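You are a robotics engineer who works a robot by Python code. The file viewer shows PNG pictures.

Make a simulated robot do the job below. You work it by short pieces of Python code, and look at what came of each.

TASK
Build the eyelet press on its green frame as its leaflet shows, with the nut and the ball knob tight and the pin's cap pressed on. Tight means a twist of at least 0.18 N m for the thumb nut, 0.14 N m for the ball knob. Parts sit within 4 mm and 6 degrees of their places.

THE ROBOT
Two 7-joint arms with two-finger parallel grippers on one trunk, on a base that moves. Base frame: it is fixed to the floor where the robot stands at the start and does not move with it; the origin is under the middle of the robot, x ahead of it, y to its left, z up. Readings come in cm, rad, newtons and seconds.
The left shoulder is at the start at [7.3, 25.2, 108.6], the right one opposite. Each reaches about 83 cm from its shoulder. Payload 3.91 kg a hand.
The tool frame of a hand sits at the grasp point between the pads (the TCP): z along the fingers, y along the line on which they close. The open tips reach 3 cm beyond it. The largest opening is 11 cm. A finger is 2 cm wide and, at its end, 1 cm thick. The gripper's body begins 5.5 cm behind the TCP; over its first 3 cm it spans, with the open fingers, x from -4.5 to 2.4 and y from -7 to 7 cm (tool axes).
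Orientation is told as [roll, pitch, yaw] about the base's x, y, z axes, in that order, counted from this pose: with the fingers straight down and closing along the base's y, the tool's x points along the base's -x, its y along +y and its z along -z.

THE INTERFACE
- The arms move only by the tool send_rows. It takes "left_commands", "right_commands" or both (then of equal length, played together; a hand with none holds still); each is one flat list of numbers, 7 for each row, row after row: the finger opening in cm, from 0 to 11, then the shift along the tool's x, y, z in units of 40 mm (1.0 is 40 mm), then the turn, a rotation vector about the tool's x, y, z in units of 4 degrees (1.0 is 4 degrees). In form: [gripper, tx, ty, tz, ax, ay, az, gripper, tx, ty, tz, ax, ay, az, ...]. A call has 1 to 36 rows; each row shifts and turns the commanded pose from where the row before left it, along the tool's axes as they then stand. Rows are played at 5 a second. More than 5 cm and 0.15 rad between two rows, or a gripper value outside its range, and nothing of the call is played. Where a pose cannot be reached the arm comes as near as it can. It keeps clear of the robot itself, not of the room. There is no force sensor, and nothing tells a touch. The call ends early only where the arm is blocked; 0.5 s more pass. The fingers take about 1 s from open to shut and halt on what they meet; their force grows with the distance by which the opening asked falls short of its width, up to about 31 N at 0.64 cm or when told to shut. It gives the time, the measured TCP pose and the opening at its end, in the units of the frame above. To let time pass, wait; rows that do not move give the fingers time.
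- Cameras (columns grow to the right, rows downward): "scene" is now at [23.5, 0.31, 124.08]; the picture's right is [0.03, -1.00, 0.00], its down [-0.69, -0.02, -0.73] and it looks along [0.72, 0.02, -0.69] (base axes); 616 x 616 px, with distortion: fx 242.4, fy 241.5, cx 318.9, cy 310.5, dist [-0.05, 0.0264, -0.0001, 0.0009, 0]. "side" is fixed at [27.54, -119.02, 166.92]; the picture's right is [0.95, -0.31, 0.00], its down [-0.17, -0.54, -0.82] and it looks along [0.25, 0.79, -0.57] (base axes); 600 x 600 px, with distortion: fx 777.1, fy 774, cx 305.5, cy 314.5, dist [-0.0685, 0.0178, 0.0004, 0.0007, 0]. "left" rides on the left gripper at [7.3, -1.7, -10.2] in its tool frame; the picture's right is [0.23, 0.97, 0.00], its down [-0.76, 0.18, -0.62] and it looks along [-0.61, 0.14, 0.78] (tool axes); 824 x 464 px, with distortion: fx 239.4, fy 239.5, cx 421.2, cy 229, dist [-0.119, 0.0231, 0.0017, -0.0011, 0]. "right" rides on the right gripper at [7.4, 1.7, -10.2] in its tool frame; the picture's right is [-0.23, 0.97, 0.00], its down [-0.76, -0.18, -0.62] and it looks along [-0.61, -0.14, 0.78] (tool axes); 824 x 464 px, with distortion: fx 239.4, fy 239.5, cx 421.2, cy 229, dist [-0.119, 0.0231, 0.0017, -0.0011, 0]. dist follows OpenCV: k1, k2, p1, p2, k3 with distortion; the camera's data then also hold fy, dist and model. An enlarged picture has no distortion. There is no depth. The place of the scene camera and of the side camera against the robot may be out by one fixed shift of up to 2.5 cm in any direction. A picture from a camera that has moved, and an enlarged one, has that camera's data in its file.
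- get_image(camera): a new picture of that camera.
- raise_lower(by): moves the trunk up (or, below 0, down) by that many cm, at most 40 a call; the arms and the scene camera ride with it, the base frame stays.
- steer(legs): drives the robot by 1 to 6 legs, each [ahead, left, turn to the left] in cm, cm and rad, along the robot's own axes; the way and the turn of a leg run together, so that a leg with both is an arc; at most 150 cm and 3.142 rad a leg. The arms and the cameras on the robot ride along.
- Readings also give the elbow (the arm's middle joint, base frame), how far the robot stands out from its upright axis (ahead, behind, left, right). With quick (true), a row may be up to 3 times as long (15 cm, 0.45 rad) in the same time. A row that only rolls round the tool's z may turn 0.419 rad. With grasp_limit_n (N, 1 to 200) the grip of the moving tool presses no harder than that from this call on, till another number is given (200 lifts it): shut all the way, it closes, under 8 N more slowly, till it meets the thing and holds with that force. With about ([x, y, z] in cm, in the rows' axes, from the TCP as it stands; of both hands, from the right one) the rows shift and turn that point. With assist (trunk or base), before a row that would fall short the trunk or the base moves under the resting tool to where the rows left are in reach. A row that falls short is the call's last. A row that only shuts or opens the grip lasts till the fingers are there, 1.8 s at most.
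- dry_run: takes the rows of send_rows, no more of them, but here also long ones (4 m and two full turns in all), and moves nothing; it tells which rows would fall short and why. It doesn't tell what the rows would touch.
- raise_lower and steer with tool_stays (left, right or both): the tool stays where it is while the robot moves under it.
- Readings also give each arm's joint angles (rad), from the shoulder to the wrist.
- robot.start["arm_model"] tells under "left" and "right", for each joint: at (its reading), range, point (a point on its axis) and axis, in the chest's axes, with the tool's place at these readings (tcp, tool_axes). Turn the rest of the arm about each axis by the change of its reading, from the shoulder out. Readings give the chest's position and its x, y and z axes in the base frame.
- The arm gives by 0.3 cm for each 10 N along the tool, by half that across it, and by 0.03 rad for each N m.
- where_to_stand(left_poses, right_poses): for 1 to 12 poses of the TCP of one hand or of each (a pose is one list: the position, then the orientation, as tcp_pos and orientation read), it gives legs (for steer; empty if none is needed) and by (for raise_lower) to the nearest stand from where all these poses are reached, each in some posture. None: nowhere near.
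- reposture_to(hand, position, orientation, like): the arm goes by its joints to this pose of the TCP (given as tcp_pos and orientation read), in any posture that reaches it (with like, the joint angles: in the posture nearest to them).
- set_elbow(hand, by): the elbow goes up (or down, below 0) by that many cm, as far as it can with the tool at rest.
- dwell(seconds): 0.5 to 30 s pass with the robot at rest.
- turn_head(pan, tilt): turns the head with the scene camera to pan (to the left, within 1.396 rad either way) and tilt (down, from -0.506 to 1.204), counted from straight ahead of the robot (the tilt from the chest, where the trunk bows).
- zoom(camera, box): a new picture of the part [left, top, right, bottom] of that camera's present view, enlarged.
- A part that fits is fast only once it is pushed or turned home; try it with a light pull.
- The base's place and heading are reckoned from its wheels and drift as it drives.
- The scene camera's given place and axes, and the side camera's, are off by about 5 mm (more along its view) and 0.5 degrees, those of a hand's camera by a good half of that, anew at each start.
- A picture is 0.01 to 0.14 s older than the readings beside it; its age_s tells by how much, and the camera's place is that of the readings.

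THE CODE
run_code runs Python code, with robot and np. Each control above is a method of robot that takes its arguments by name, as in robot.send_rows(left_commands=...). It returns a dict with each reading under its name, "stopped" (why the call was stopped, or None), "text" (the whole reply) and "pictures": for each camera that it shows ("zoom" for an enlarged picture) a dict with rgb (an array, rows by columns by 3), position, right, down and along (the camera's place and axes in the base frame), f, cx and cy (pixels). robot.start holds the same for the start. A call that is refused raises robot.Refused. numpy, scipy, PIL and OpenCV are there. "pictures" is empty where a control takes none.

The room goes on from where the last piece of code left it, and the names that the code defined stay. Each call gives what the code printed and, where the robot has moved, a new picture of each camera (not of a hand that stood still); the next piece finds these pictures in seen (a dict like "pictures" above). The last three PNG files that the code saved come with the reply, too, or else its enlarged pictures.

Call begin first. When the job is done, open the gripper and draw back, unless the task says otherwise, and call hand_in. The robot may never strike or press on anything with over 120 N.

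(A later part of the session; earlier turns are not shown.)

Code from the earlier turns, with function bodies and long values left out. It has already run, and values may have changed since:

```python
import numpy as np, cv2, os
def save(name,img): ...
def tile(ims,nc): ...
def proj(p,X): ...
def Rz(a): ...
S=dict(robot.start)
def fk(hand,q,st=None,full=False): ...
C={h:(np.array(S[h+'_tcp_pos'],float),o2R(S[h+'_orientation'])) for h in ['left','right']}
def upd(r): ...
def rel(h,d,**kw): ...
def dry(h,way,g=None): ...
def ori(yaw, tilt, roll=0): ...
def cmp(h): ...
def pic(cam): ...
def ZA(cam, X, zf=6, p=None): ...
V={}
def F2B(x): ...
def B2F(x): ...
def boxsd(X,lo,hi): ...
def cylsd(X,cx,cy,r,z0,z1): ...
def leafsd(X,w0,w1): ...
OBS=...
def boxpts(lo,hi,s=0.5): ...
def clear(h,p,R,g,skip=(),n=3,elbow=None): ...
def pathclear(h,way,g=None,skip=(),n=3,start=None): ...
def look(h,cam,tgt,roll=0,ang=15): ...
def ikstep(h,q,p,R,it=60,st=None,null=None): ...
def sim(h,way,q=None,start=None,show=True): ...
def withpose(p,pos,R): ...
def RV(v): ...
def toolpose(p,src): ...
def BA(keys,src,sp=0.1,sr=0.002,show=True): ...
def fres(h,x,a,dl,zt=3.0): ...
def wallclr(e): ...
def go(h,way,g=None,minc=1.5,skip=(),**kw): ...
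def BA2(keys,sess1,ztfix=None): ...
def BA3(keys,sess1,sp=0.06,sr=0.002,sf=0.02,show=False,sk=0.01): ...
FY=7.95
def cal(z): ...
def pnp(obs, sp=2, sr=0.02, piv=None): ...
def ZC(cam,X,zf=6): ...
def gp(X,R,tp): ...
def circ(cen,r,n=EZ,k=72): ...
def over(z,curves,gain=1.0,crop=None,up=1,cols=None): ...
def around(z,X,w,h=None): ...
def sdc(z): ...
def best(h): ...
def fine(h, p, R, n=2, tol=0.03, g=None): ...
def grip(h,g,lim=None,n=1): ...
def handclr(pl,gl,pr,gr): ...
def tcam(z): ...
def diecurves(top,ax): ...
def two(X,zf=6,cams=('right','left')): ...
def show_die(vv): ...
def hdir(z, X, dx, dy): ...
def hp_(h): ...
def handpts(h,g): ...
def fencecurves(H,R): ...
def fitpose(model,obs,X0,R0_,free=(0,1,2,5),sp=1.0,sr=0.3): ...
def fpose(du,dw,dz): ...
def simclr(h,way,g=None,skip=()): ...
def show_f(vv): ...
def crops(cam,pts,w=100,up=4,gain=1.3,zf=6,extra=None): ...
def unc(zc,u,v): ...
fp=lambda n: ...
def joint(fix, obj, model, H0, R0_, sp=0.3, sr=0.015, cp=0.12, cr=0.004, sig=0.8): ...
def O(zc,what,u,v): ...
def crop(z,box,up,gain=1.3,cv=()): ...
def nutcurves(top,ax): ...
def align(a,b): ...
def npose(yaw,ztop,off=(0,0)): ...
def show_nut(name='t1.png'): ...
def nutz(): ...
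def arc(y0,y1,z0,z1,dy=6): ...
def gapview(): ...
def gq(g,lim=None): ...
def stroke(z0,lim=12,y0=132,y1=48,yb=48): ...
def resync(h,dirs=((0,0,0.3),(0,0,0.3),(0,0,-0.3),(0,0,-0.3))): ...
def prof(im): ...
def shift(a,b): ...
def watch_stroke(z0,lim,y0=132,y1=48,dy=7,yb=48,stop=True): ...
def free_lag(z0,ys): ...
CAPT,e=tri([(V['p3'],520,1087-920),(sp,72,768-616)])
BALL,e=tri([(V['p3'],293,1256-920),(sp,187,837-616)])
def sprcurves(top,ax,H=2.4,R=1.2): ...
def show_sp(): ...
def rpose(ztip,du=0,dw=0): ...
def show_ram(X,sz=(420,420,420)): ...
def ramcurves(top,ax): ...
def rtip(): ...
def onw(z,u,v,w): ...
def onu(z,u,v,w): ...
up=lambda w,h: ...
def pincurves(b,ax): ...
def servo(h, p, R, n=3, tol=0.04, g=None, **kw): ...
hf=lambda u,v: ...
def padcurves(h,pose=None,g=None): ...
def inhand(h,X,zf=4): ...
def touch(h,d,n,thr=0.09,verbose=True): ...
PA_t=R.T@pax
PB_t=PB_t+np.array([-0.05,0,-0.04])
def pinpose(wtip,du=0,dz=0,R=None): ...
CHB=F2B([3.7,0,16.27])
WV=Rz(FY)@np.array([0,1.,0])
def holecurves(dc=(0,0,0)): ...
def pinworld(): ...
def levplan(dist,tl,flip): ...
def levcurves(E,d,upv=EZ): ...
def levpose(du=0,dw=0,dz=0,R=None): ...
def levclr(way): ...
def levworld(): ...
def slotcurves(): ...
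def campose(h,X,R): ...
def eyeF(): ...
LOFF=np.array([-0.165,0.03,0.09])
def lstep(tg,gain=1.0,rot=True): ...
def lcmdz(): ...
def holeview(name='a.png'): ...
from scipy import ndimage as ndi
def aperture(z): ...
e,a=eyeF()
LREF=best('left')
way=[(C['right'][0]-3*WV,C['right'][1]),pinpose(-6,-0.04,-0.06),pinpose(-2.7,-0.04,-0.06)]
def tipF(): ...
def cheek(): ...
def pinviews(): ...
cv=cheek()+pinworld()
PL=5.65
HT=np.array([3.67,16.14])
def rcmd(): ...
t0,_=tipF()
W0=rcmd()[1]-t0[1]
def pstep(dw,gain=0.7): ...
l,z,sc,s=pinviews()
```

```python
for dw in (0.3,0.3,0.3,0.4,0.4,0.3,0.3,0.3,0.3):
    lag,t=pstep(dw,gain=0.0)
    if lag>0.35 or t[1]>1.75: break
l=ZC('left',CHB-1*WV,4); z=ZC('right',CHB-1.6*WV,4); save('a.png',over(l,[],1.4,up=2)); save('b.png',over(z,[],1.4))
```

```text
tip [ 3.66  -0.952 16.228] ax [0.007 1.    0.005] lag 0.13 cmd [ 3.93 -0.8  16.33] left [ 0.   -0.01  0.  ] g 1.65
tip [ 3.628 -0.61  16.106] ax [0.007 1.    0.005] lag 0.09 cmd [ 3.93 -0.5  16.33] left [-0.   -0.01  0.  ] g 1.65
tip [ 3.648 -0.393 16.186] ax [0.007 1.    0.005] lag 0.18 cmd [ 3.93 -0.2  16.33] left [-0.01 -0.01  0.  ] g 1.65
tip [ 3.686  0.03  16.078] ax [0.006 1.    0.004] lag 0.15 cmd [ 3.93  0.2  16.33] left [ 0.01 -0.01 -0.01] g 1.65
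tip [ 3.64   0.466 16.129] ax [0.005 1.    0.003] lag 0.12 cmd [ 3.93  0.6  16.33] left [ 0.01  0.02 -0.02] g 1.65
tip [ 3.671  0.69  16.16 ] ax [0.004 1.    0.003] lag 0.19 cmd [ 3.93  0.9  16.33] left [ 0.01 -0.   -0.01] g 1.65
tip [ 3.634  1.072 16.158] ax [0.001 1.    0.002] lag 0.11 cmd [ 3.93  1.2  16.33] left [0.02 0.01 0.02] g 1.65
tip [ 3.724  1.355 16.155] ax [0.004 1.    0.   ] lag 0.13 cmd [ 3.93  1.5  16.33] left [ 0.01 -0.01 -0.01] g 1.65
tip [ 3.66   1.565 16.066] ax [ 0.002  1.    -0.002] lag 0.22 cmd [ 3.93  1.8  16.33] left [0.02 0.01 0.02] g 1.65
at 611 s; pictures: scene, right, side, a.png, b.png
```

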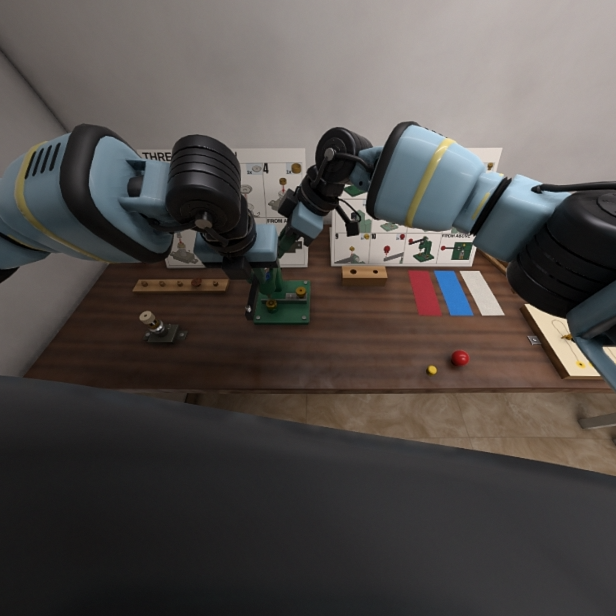

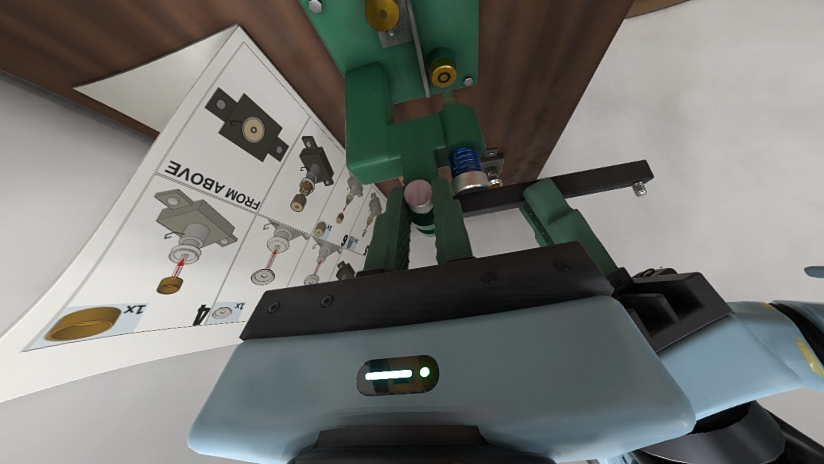

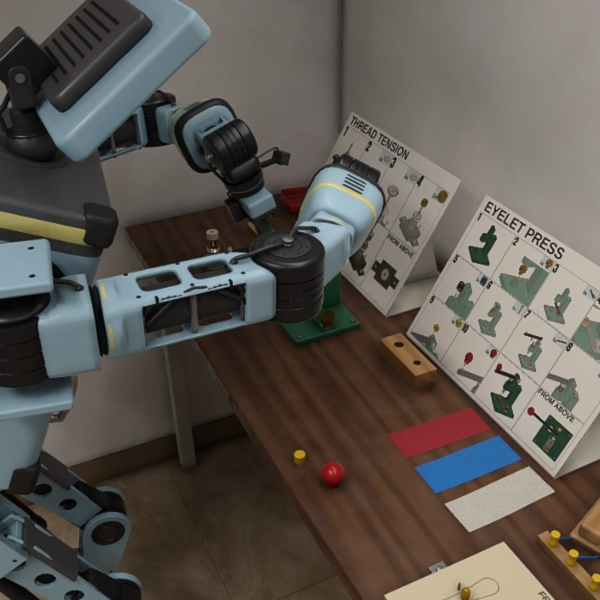

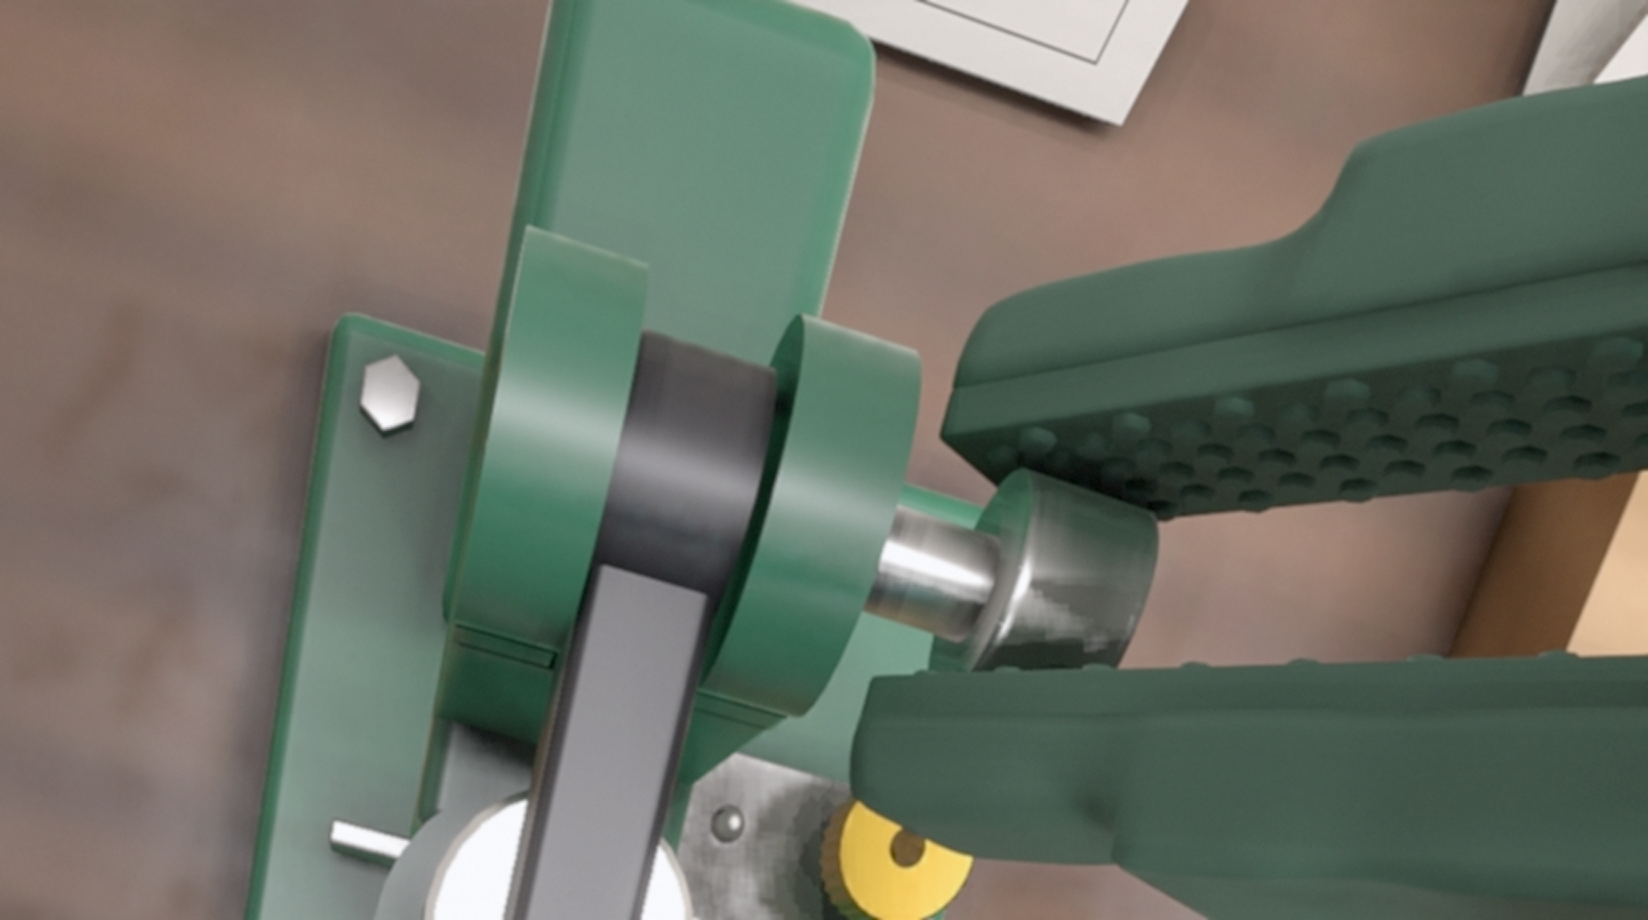

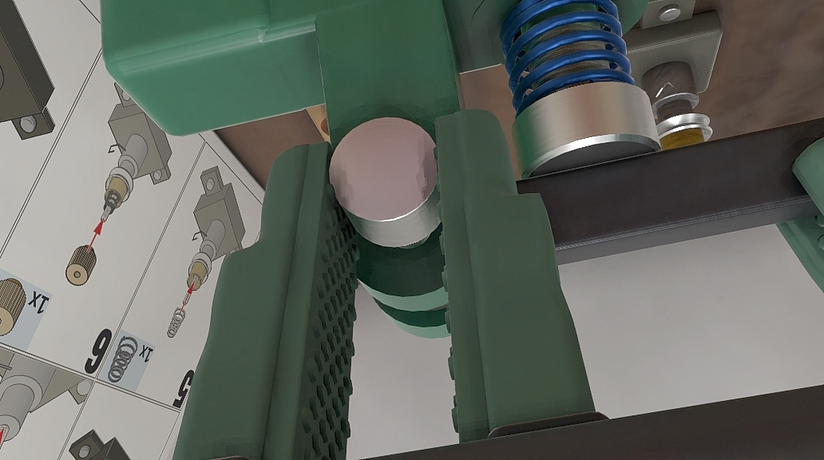

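```python
pstep(0.2,gain=0.0)
grip('right',2.8,n=2)
rel('right',-2.9*WV,step=0.8)
grip('right',0,n=2)
TIPC=np.array([-1,0,2.95])
def cornerF():
    p,R=best('right'); return B2F(p+R@TIPC)
print(cornerF())
cf=cornerF(); rel('right',Rz(FY)@np.array([HT[0]-cf[0],0,HT[1]-0.05-cf[2]])); print(cornerF())
l=ZC('left',CHB-1.5*WV,4); z=ZC('right',CHB-1.6*WV,4); save('a.png',over(l,[],1.4,up=2)); save('b.png',over(z,[],1.4))
```

```text
tip [ 3.65   1.874 16.149] ax [ 0.     1.    -0.002] lag 0.11 cmd [ 3.93  2.   16.33] left [ 0.01 -0.    0.02] g 1.65
grip right 2.78 err [-0.203 -0.065 -0.232] [-0.178 -0.075  0.383]
right tcp [66.3  -3.55 99.39] err [-0.374 -0.113 -0.392] rot [-0.064 -0.06   0.326] grip 2.78 q [1.95, 0.044, -1.548, 1.079, -1.192, 1.101, 2.356] elb [49.32, -39.05, 115.15]
grip right 0.01 err [-0.334 -0.133 -0.402] [-0.064 -0.06   0.326]
[ 3.595 -4.694 16.201]
right tcp [66.48 -3.48 99.25] err [-0.268 -0.054 -0.42 ] rot [-0.071 -0.014  0.359] grip 0.01 q [1.946, 0.04, -1.55, 1.066, -1.192, 1.101, 2.347] elb [49.35, -38.9, 114.98]
[ 3.744 -4.698 15.967]
at 615 s; pictures: scene, right, side, a.png, b.png
```

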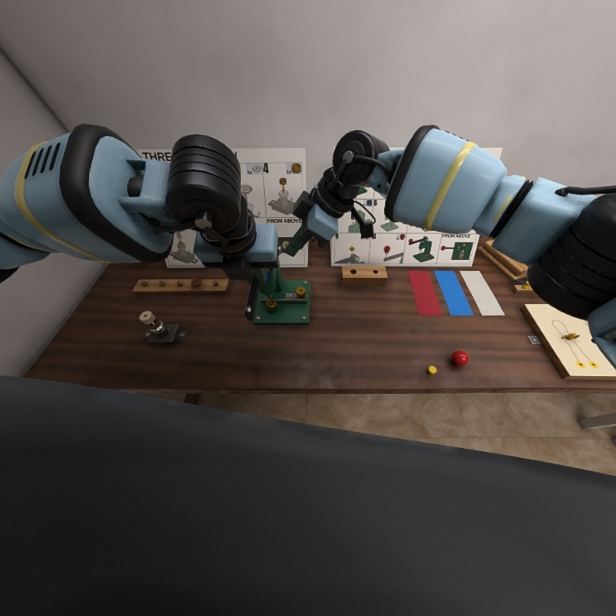

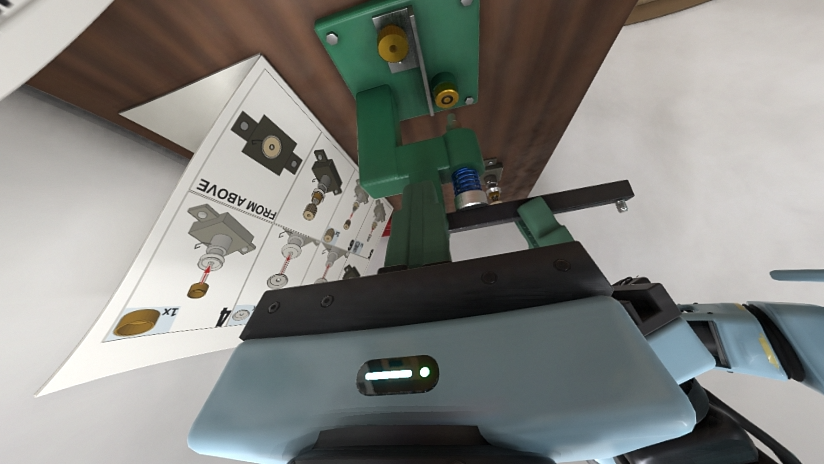

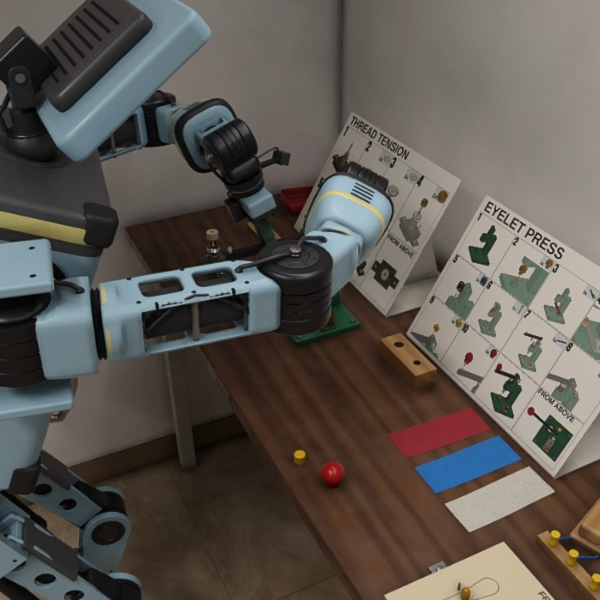

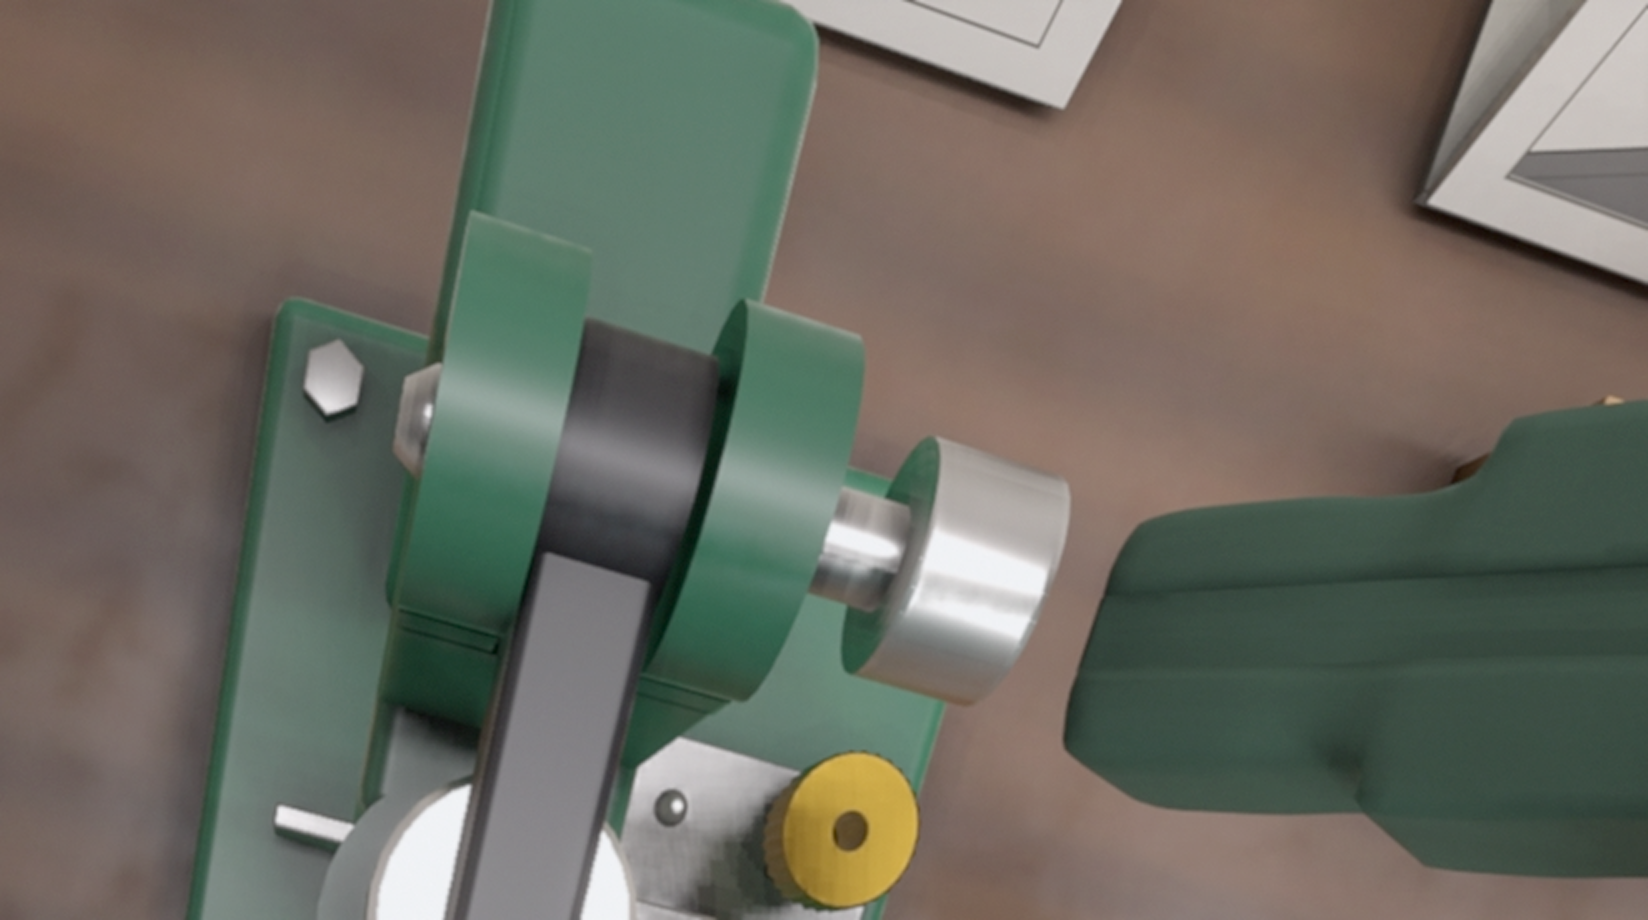

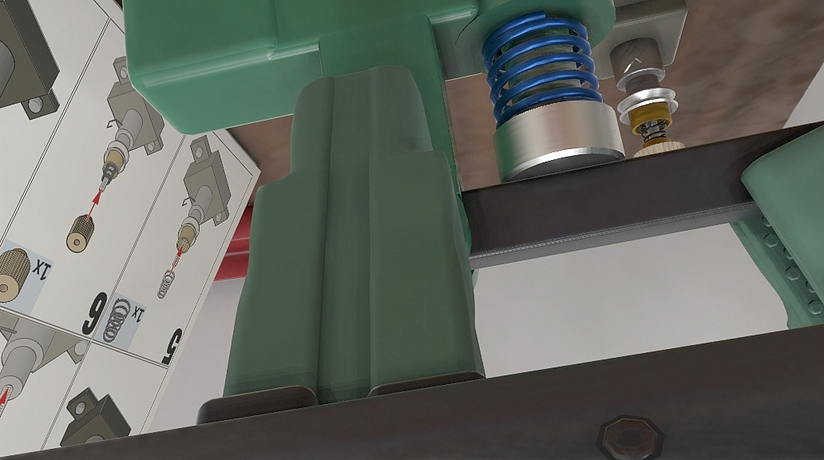

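```python
rel('right',0.7*WV+[0,0,0.1],step=0.4,quiet=True); print(cornerF())
touch('right',0.25*WV,8,thr=0.3); print(cornerF())
l=ZC('left',CHB-0.5*WV,4); save('a.png',over(l,[],1.4,up=2))
```

```text
[ 3.818 -4.068 16.201]
0 [66.35 -2.63 99.42] lag -0.063 rot [-0.04 -0.05  0.26] g 0.01
1 [66.24 -2.39 99.39] lag -0.07 rot [-0.13 -0.04  0.23] g 0.01
2 [66.21 -2.04 99.35] lag -0.172 rot [-0.05 -0.15  0.28] g 0.01
3 [66.23 -1.8  99.53] lag -0.152 rot [-0.01 -0.04  0.33] g 0.01
4 [66.22 -1.8  99.48] lag 0.092 rot [-0.23 -0.07  0.22] g 0.01
5 [66.45 -1.8  99.41] lag 0.372 rot [-0.3  -0.1   0.14] g 0.01
[ 3.914 -2.947 16.207]
at 619 s; pictures: scene, right, side, a.png
```

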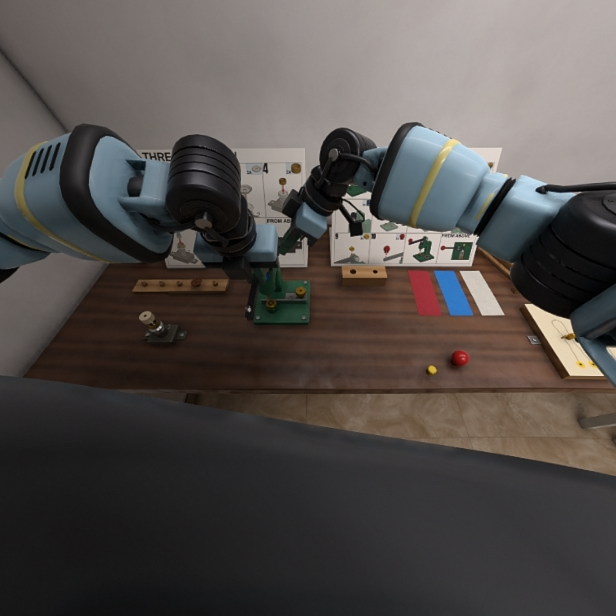

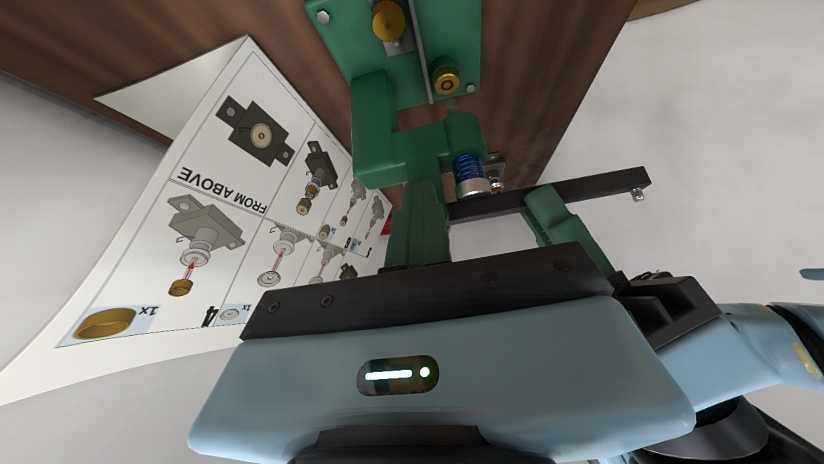

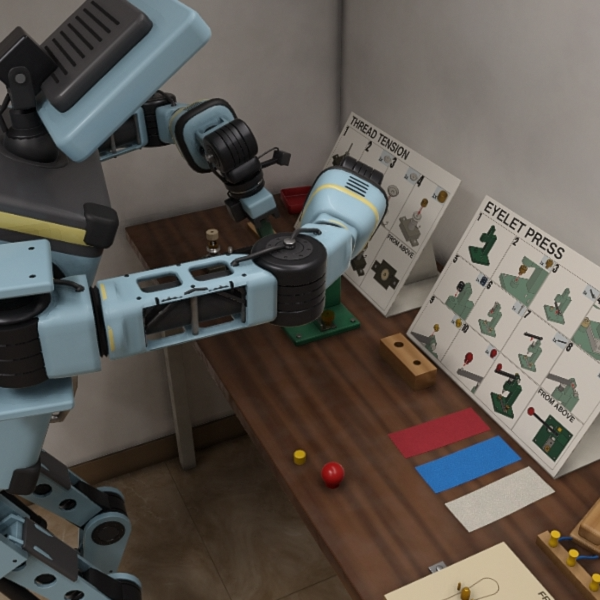

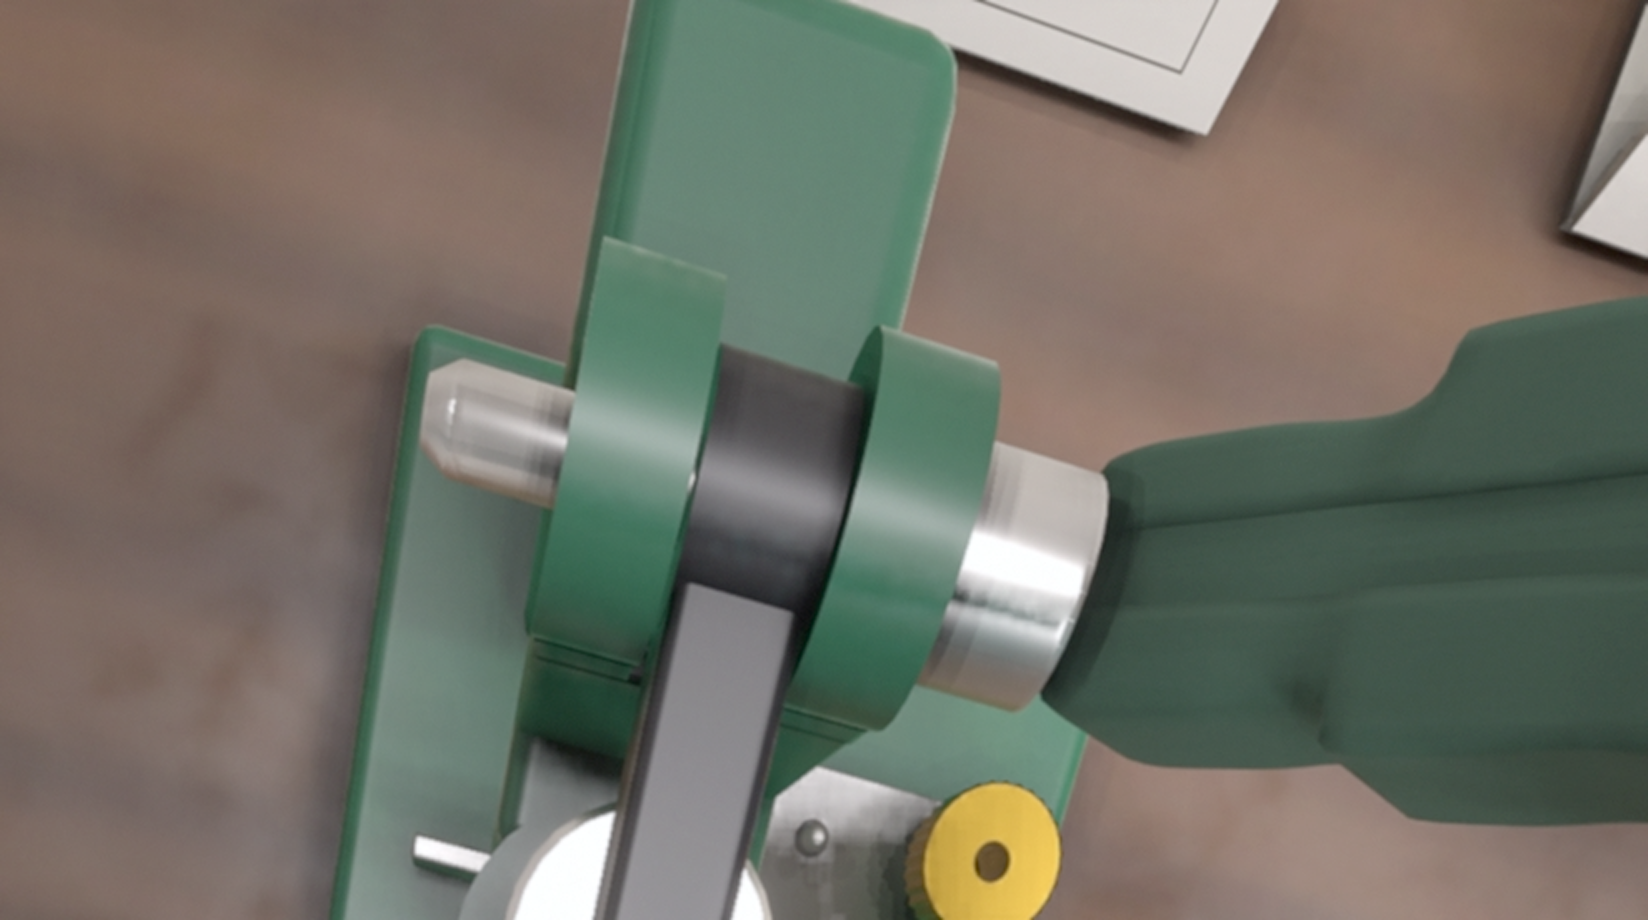

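```python
RHOME=(C['right'][0].copy(),C['right'][1].copy())
rel('right',-2.0*WV,step=0.6,quiet=True)
l0=ZC('left',CHB-0.5*WV,4); V['l11']=l0
z0=ZC('right',F2B([-8,0,16]),3)
grip('left',1.7,n=3); upd(robot.dwell(seconds=0.7))
grip('left',3.2,n=2)
l=ZC('left',CHB-0.5*WV,4); z=ZC('right',F2B([-8,0,16]),3)
save('a.png',tile([over(l0,[],1.4),over(l,[],1.4),over(z0,[],1.4),over(z,[],1.4)],2))
```

```text
grip left 1.72 err [-0.03  -0.022 -0.175] [ 0.114 -0.077  0.273]
grip left 3.23 err [-0.03  -0.012 -0.175] [ 0.114 -0.077  0.273]
at 623 s; pictures: scene, right, left, side, a.png
```

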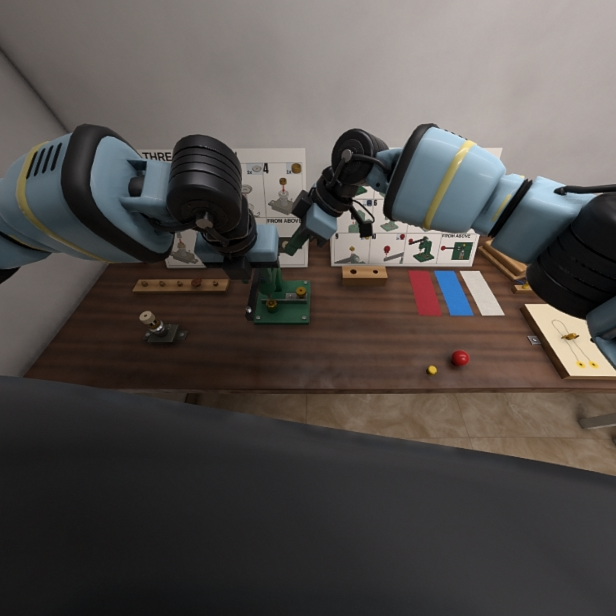

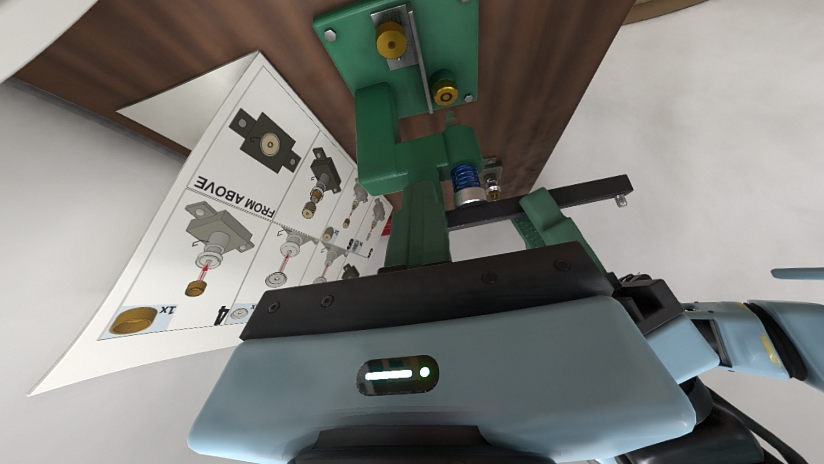

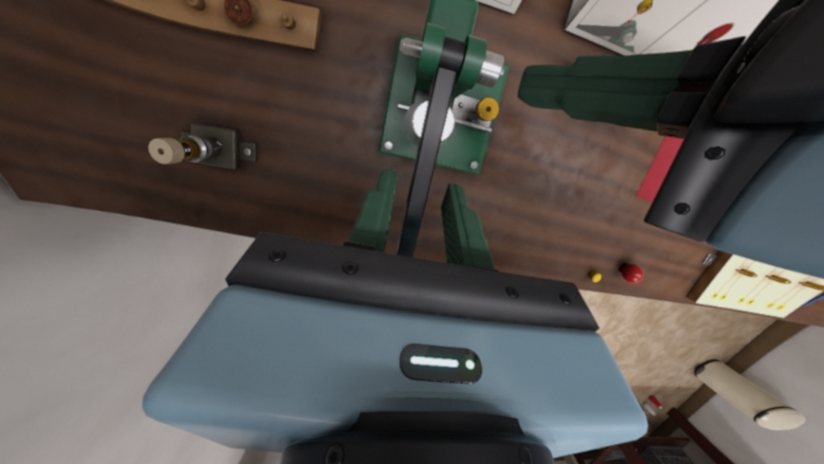

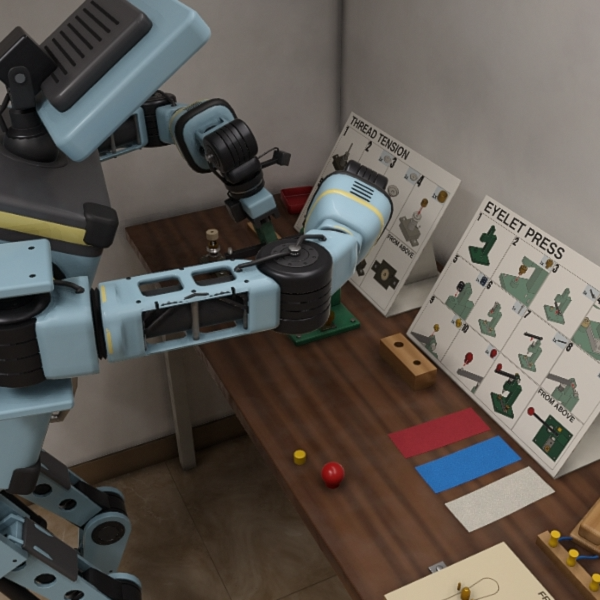

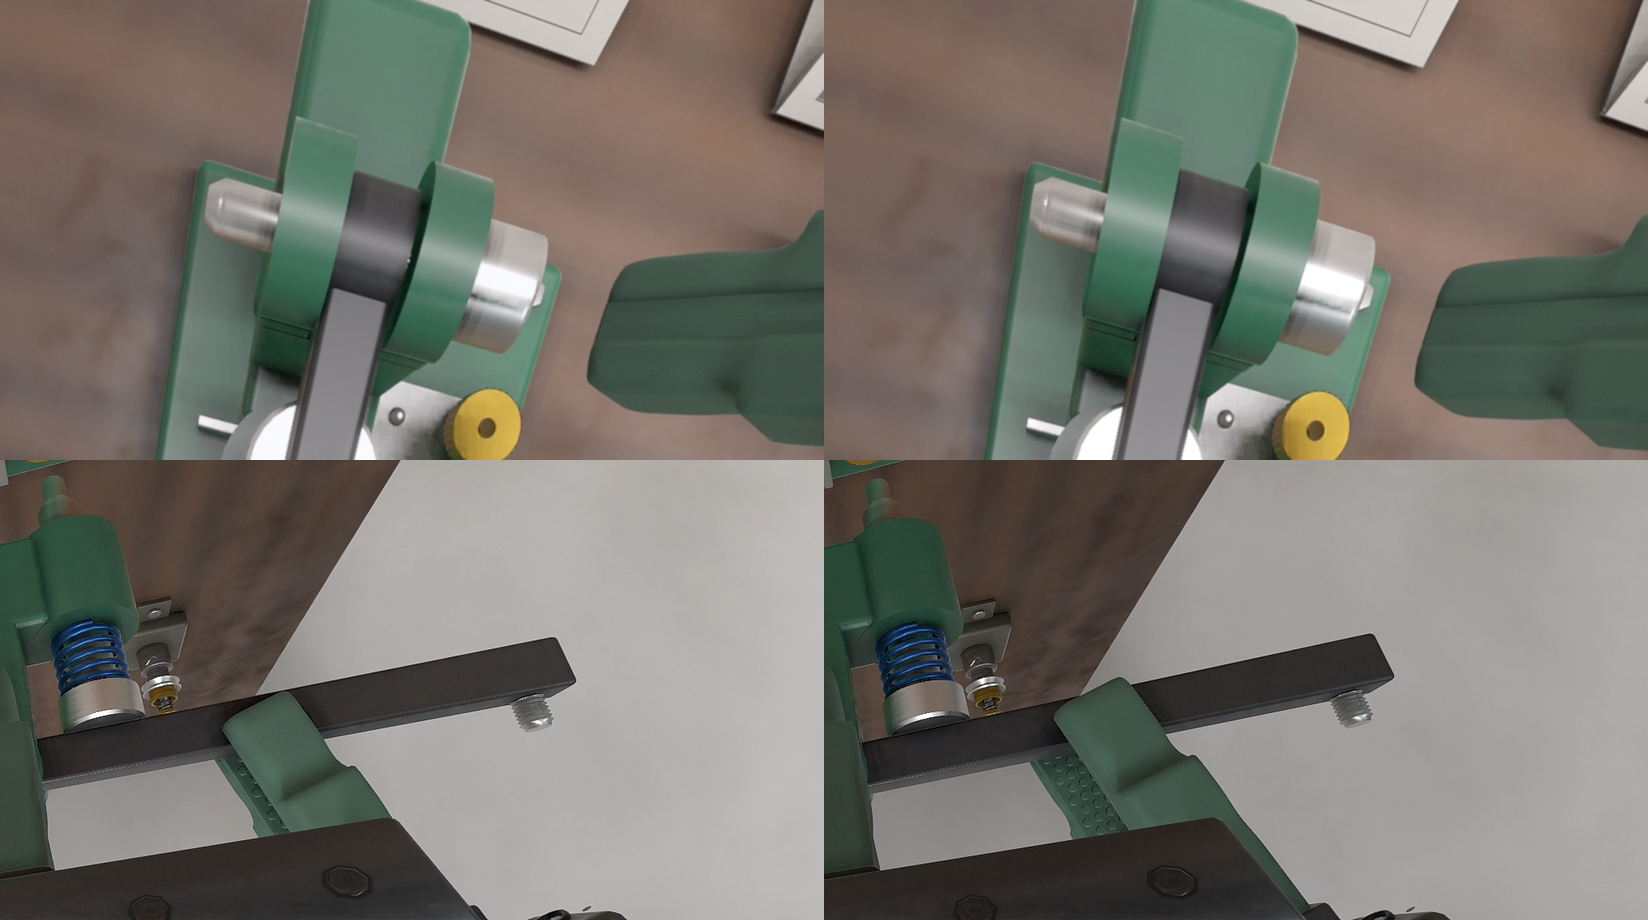

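```python
def caps(a,b,r):
    a=np.array(a,float);b=np.array(b,float)
    def f(Y):
        Y=np.atleast_2d(Y); t=np.clip((Y-a)@(b-a)/((b-a)@(b-a)),0,1); return np.linalg.norm(Y-a-t[:,None]*(b-a),axis=1)-r
    return f
OBS['lever']=caps([3.7,0,16.0],[-12.6,0,15.9],1.0); OBS['stud']=caps([-12.2,0,16.5],[-12.2,0,17.4],0.45)
OBS['pinL']=caps([3.7,1.6,16.25],[3.7,2.5,16.25],0.4); OBS['pinH']=caps([3.7,-2.0,16.25],[3.7,-2.1,16.25],1.0)
print(CAPT, BALL)
CAPF=np.array([-16.26,-36.5,0.6])
def capplan(tau,yaw,roll):
    Rk=ori(FY+yaw,tau); X=F2B([CAPF[0],CAPF[1],-1.2+0.3])-0.0*Rk[:,1]
    f=Rz(FY+yaw)@np.array([1.,0,0])
    Pk=gp(X-(0.55 if tau>5 else 1.0)*f,Rk,[1,0,2.95])
    cb=Rk.T@(F2B([CAPF[0],CAPF[1],-1.2])-Pk[0])
    Rq=RV(-WV*np.radians(roll))@ori(FY+90,-(90-tau))
    return Pk,gp(F2B([3.7,1.65,16.25]),Rq,cb),cb
for tau,yaw in [(0,-40),(15,-60),(25,-60),(25,-30),(25,-90),(35,-60)]:
    Pk,Pq,cb=capplan(tau,yaw,0)
    w1=[up(C['left'],7),(F2B([-18,-8,28]),ori(FY+120,0)),(F2B([-18,-20,24]),ori(FY+40,0)),(F2B([-17,-30,16]),ori(FY+yaw,tau)),up(Pk,4),Pk]
    cl,worst,q=simclr('left',w1,3.2,skip=('cap','hand','table'))
    print(tau,yaw,cl[:3],round(worst,3),np.round(q,2))
```

```text
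[ 50.779 -35.342  81.979] [ 54.035 -41.24   82.377]
0 -40 [(0.9, 'finger', 'lever'), (3.19, 'finger', 'spring'), (3.4, 'finger', 'ball')] 0.0 [ 1.67 -0.37 -1.65  1.05 -1.85  1.46 -2.24]
15 -60 [(0.9, 'finger', 'lever'), (1.68, 'fore', 'stud'), (2.37, 'fore', 'lever')] 0.0 [ 1.69 -0.22 -1.71  1.37 -2.03  1.25 -2.38]
25 -60 [(0.9, 'finger', 'lever'), (0.98, 'fore', 'stud'), (1.68, 'fore', 'lever')] 0.0 [ 1.69 -0.14 -1.77  1.53 -2.21  1.13 -2.21]
25 -30 [(0.9, 'finger', 'lever'), (2.81, 'finger', 'ball'), (3.19, 'finger', 'spring')] 0.0 [ 1.74 -0.27 -1.84  1.46 -2.24  1.31 -1.62]
25 -90 [(-0.95, 'fore', 'stud'), (-0.22, 'fore', 'lever'), (0.9, 'finger', 'lever')] 0.0 [ 1.63 -0.07 -1.66  1.47 -2.    1.05 -2.97]
35 -60 [(0.24, 'fore', 'stud'), (0.9, 'finger', 'lever'), (1.0, 'fore', 'lever')] 0.0 [ 1.7  -0.08 -1.84  1.66 -2.44  1.03 -2.02]
at 623 s; pictures: none, as the robot has not moved
```

```python
rel('left',[0,0,3],step=0.8,quiet=True); rel('left',[0,0,4],step=1.5)
go('right',[(C['right'][0]-5*WV+[0,0,1],C['right'][1])])
for tau,yaw in [(0,-30),(10,-30),(20,-20),(20,0),(30,0),(30,-15)]:
    Pk,Pq,cb=capplan(tau,yaw,0)
    w1=[(F2B([-14,0,28]),ori(FY+150,0)),(F2B([-18,-8,26]),ori(FY+90,0)),(F2B([-19,-20,22]),ori(FY+40,10)),(F2B([-18,-30,16]),ori(FY+yaw,tau)),up(Pk,4),Pk]
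    cl,worst,q=simclr('left',w1,3.2,skip=('cap','table'))
    print(tau,yaw,cl[:3],round(worst,3),np.round(q,2)); 
    if (tau,yaw) in [(10,-30),(20,0),(30,-15)]: dry('left',w1)
```

```text
left tcp [ 56.58   2.28 107.11] err [-0.07  -0.052 -0.025] rot [ 0.114 -0.077  0.273] grip 3.23 q [2.018, 0.754, -1.306, 2.121, -1.716, 1.778, 1.47] elb [43.02, 30.39, 117.96]
clear [(2.55, 'finger', 'pinH'), (4.01, 'finger', 'clevis'), (4.66, 'finger', 'lever')]
right tcp [ 67.13  -8.36 100.35] err [-0.282 -0.18  -0.42 ] rot [-0.121 -0.068  0.269] grip 0.01 q [1.962, 0.168, -1.532, 1.171, -1.176, 1.133, 2.334] elb [49.43, -43.24, 115.78]
0 -30 [(2.9, 'finger', 'ball'), (4.73, 'fore', 'stud'), (4.93, 'body', 'ball')] 0.0 [ 1.69 -0.37 -1.67  1.06 -1.83  1.45 -2.06]
10 -30 [(2.68, 'finger', 'ball'), (3.87, 'fore', 'stud'), (4.42, 'fore', 'lever')] 0.0 [ 1.72 -0.32 -1.73  1.25 -1.96  1.36 -1.89]
every row is in reach
20 -20 [(2.5, 'finger', 'ball'), (4.7, 'fore', 'stud'), (5.3, 'fore', 'lever')] 0.0 [ 1.76 -0.32 -1.82  1.36 -2.11  1.36 -1.53]
20 0 [(2.22, 'finger', 'ball'), (5.46, 'body', 'ball'), (6.15, 'finger', 'lever')] 0.011 [ 1.76 -0.4  -1.83  1.25 -2.07  1.45 -1.24]
left hand would fall short: row 5, 6 (row 5: the arm would meet the robot's body; short by 6.3 cm and 0.0 rad; no clear posture reaches the last pose from here; it does with the base -7.1 cm ahead and -7.1 to the left; it does with the tool turned by [-0.244, -0.035, -0.087] rad about the base axes; with assist the robot looks for a place from which the rows are in reach)
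30 0 [(2.45, 'finger', 'ball'), (5.37, 'fore', 'stud'), (5.68, 'fore', 'lever')] 0.069 [ 1.7  -0.4  -1.85  1.3  -2.28  1.56 -1.15]
30 -15 [(2.51, 'finger', 'ball'), (6.15, 'finger', 'lever'), (6.25, 'finger', 'stud')] 0.0 [ 1.8  -0.37 -1.93  1.43 -2.24  1.39 -1.28]
left hand would fall short: row 5, 6 (row 5: the arm would meet the robot's body; short by 4.7 cm and 0.0 rad; another posture of the arm reaches the last pose; with assist the robot looks for a place from which the rows are in reach)
at 626 s; pictures: scene, right, left, side
```

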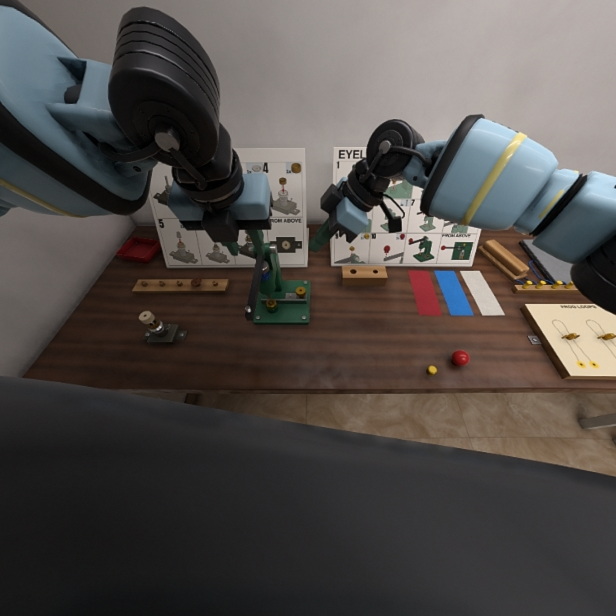

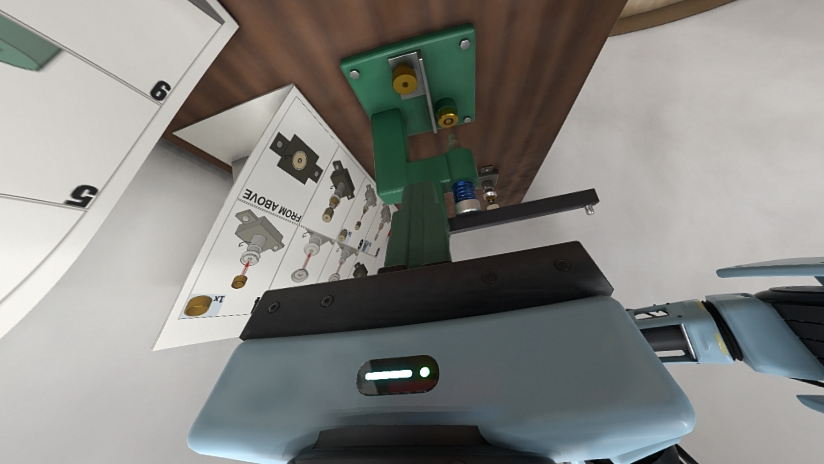

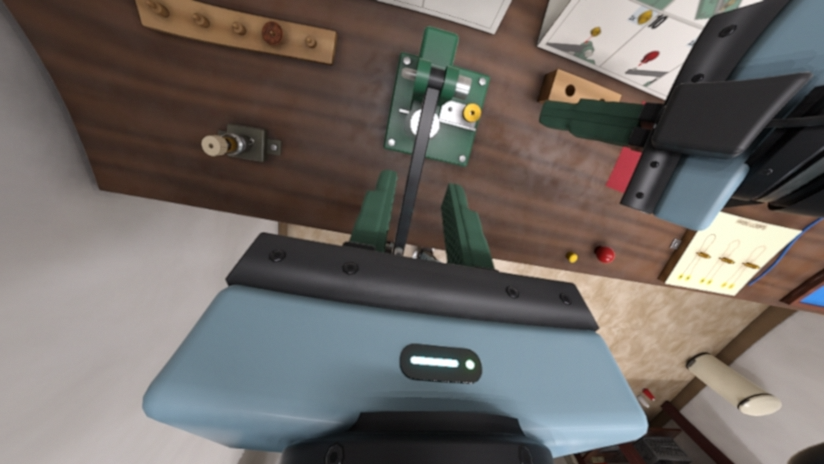

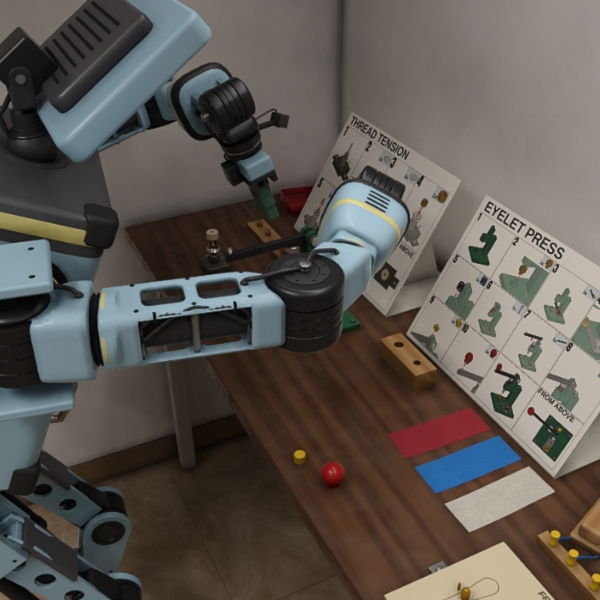

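```python
def capgrip(uv,tau,yaw,h0=0.3):
    Rk=ori(FY+yaw,tau); f=Rz(FY+yaw)@np.array([1.,0,0]); X=F2B([uv[0],uv[1],-1.2+h0])
    t=np.radians(abs(tau))
    # chord of the pad at mid height of the covered part is centred on the cap axis
    if abs(tau)<3: return gp(X,Rk,[0,0,2.95])
    hm=0.9; a=min(hm/np.tan(t),(2*np.cos(t))-(hm-2*np.sin(t))*np.tan(t) if hm>2*np.sin(t) else 9); b=-hm*np.tan(t); off=(a+b)/2
    return gp(X-np.sign(tau)*off*f,Rk,[np.sign(tau),0,2.95])
def endclr(h,Pk,q0):
    q=np.array(q0,float)
    for i in range(6): q,e=ikstep(h,q,*Pk,30)
    el=fk(h,q,full=True)[2][3]
    return clear(h,*Pk,3.2,skip=('cap','table','lever0'),n=1,elbow=el)[0],round(e,3),np.round(q,2)
qL=[1.75,0.2,-1.7,1.7,-2.0,1.5,-1.6]
for uv in [(-15,-10),(-15,-16),(-15,-22),(-10,-22),(-5,-22),(-15,-28),(-10,-28)]:
    for tau,yaw in [(0,-20),(15,0),(25,0),(15,-30)]:
        print(uv,tau,yaw,*endclr('left',capgrip(uv,tau,yaw),qL))
```

```text
(-15, -10) 0 -20 (-1.37, 'fore', 'stud') 0.0 [ 1.71  0.46 -1.71  2.01 -1.91  1.45 -1.75]
(-15, -10) 15 0 (0.49, 'fore', 'stud') 0.0 [ 1.7   0.43 -1.78  2.15 -2.22  1.55 -1.2 ]
(-15, -10) 25 0 (1.52, 'fore', 'stud') 0.0 [ 1.71  0.38 -1.87  2.22 -2.41  1.63 -1.07]
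(-15, -10) 15 -30 (0.67, 'fore', 'stud') 0.0 [ 1.74  0.51 -1.82  2.2  -2.23  1.36 -1.73]
(-15, -16) 0 -20 (-1.01, 'fore', 'stud') 0.0 [ 1.71  0.28 -1.69  1.86 -1.89  1.46 -1.73]
(-15, -16) 15 0 (-0.17, 'fore', 'stud') 0.0 [ 1.7   0.24 -1.75  1.99 -2.18  1.56 -1.19]
(-15, -16) 25 0 (0.14, 'fore', 'stud') 0.0 [ 1.71  0.2  -1.83  2.05 -2.35  1.64 -1.06]
(-15, -16) 15 -30 (0.14, 'fore', 'stud') 0.0 [ 1.74  0.33 -1.79  2.05 -2.19  1.38 -1.69]
(-15, -22) 0 -20 (-0.48, 'fore', 'stud') 0.0 [ 1.7   0.1  -1.67  1.67 -1.88  1.47 -1.74]
(-15, -22) 15 0 (-0.23, 'fore', 'stud') 0.0 [ 1.69  0.07 -1.73  1.81 -2.15  1.56 -1.2 ]
(-15, -22) 25 0 (-0.04, 'fore', 'stud') 0.0 [ 1.7   0.03 -1.81  1.86 -2.31  1.63 -1.08]
(-15, -22) 15 -30 (0.13, 'fore', 'stud') 0.0 [ 1.73  0.15 -1.77  1.88 -2.15  1.39 -1.7 ]
(-10, -22) 0 -20 (0.02, 'fore', 'stud') 0.0 [ 1.72  0.1  -1.66  1.52 -1.84  1.44 -1.89]
(-10, -22) 15 0 (-0.33, 'fore', 'stud') 0.0 [ 1.71  0.09 -1.71  1.68 -2.12  1.5  -1.34]
(-10, -22) 25 0 (-0.19, 'fore', 'stud') 0.0 [ 1.73  0.07 -1.78  1.76 -2.29  1.55 -1.21]
(-10, -22) 15 -30 (-0.25, 'fore', 'stud') 0.0 [ 1.74  0.17 -1.74  1.75 -2.11  1.33 -1.85]
(-5, -22) 0 -20 (0.74, 'fore', 'stud') 0.0 [ 1.74  0.07 -1.64  1.33 -1.8   1.42 -2.06]
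(-5, -22) 15 0 (-0.05, 'fore', 'stud') 0.0 [ 1.73  0.1  -1.69  1.53 -2.1   1.44 -1.49]
(-5, -22) 25 0 (-0.23, 'fore', 'stud') 0.0 [ 1.74  0.09 -1.76  1.62 -2.27  1.47 -1.34]
(-5, -22) 15 -30 (0.05, 'fore', 'stud') 0.0 [ 1.75  0.17 -1.71  1.6  -2.06  1.28 -2.  ]
(-15, -28) 0 -20 (0.38, 'fore', 'stud') 0.0 [ 1.69 -0.08 -1.66  1.45 -1.86  1.47 -1.78]
(-15, -28) 15 0 (0.4, 'fore', 'stud') 0.0 [ 1.69 -0.11 -1.72  1.59 -2.13  1.55 -1.25]
(-15, -28) 25 0 (0.81, 'fore', 'stud') 0.0 [ 1.7  -0.14 -1.79  1.64 -2.28  1.61 -1.13]
(-15, -28) 15 -30 (0.66, 'fore', 'stud') 0.0 [ 1.72 -0.03 -1.75  1.67 -2.12  1.39 -1.73]
(-10, -28) 0 -20 (0.9, 'fore', 'stud') 0.0 [ 1.71 -0.09 -1.65  1.28 -1.83  1.45 -1.94]
(-10, -28) 15 0 (0.64, 'fore', 'stud') 0.0 [ 1.71 -0.09 -1.7   1.46 -2.1   1.49 -1.39]
(-10, -28) 25 0 (0.86, 'fore', 'stud') 0.0 [ 1.72 -0.11 -1.77  1.53 -2.26  1.53 -1.26]
(-10, -28) 15 -30 (0.63, 'fore', 'stud') 0.0 [ 1.73 -0.01 -1.72  1.54 -2.08  1.33 -1.88]
at 626 s; pictures: none, as the robot has not moved
```

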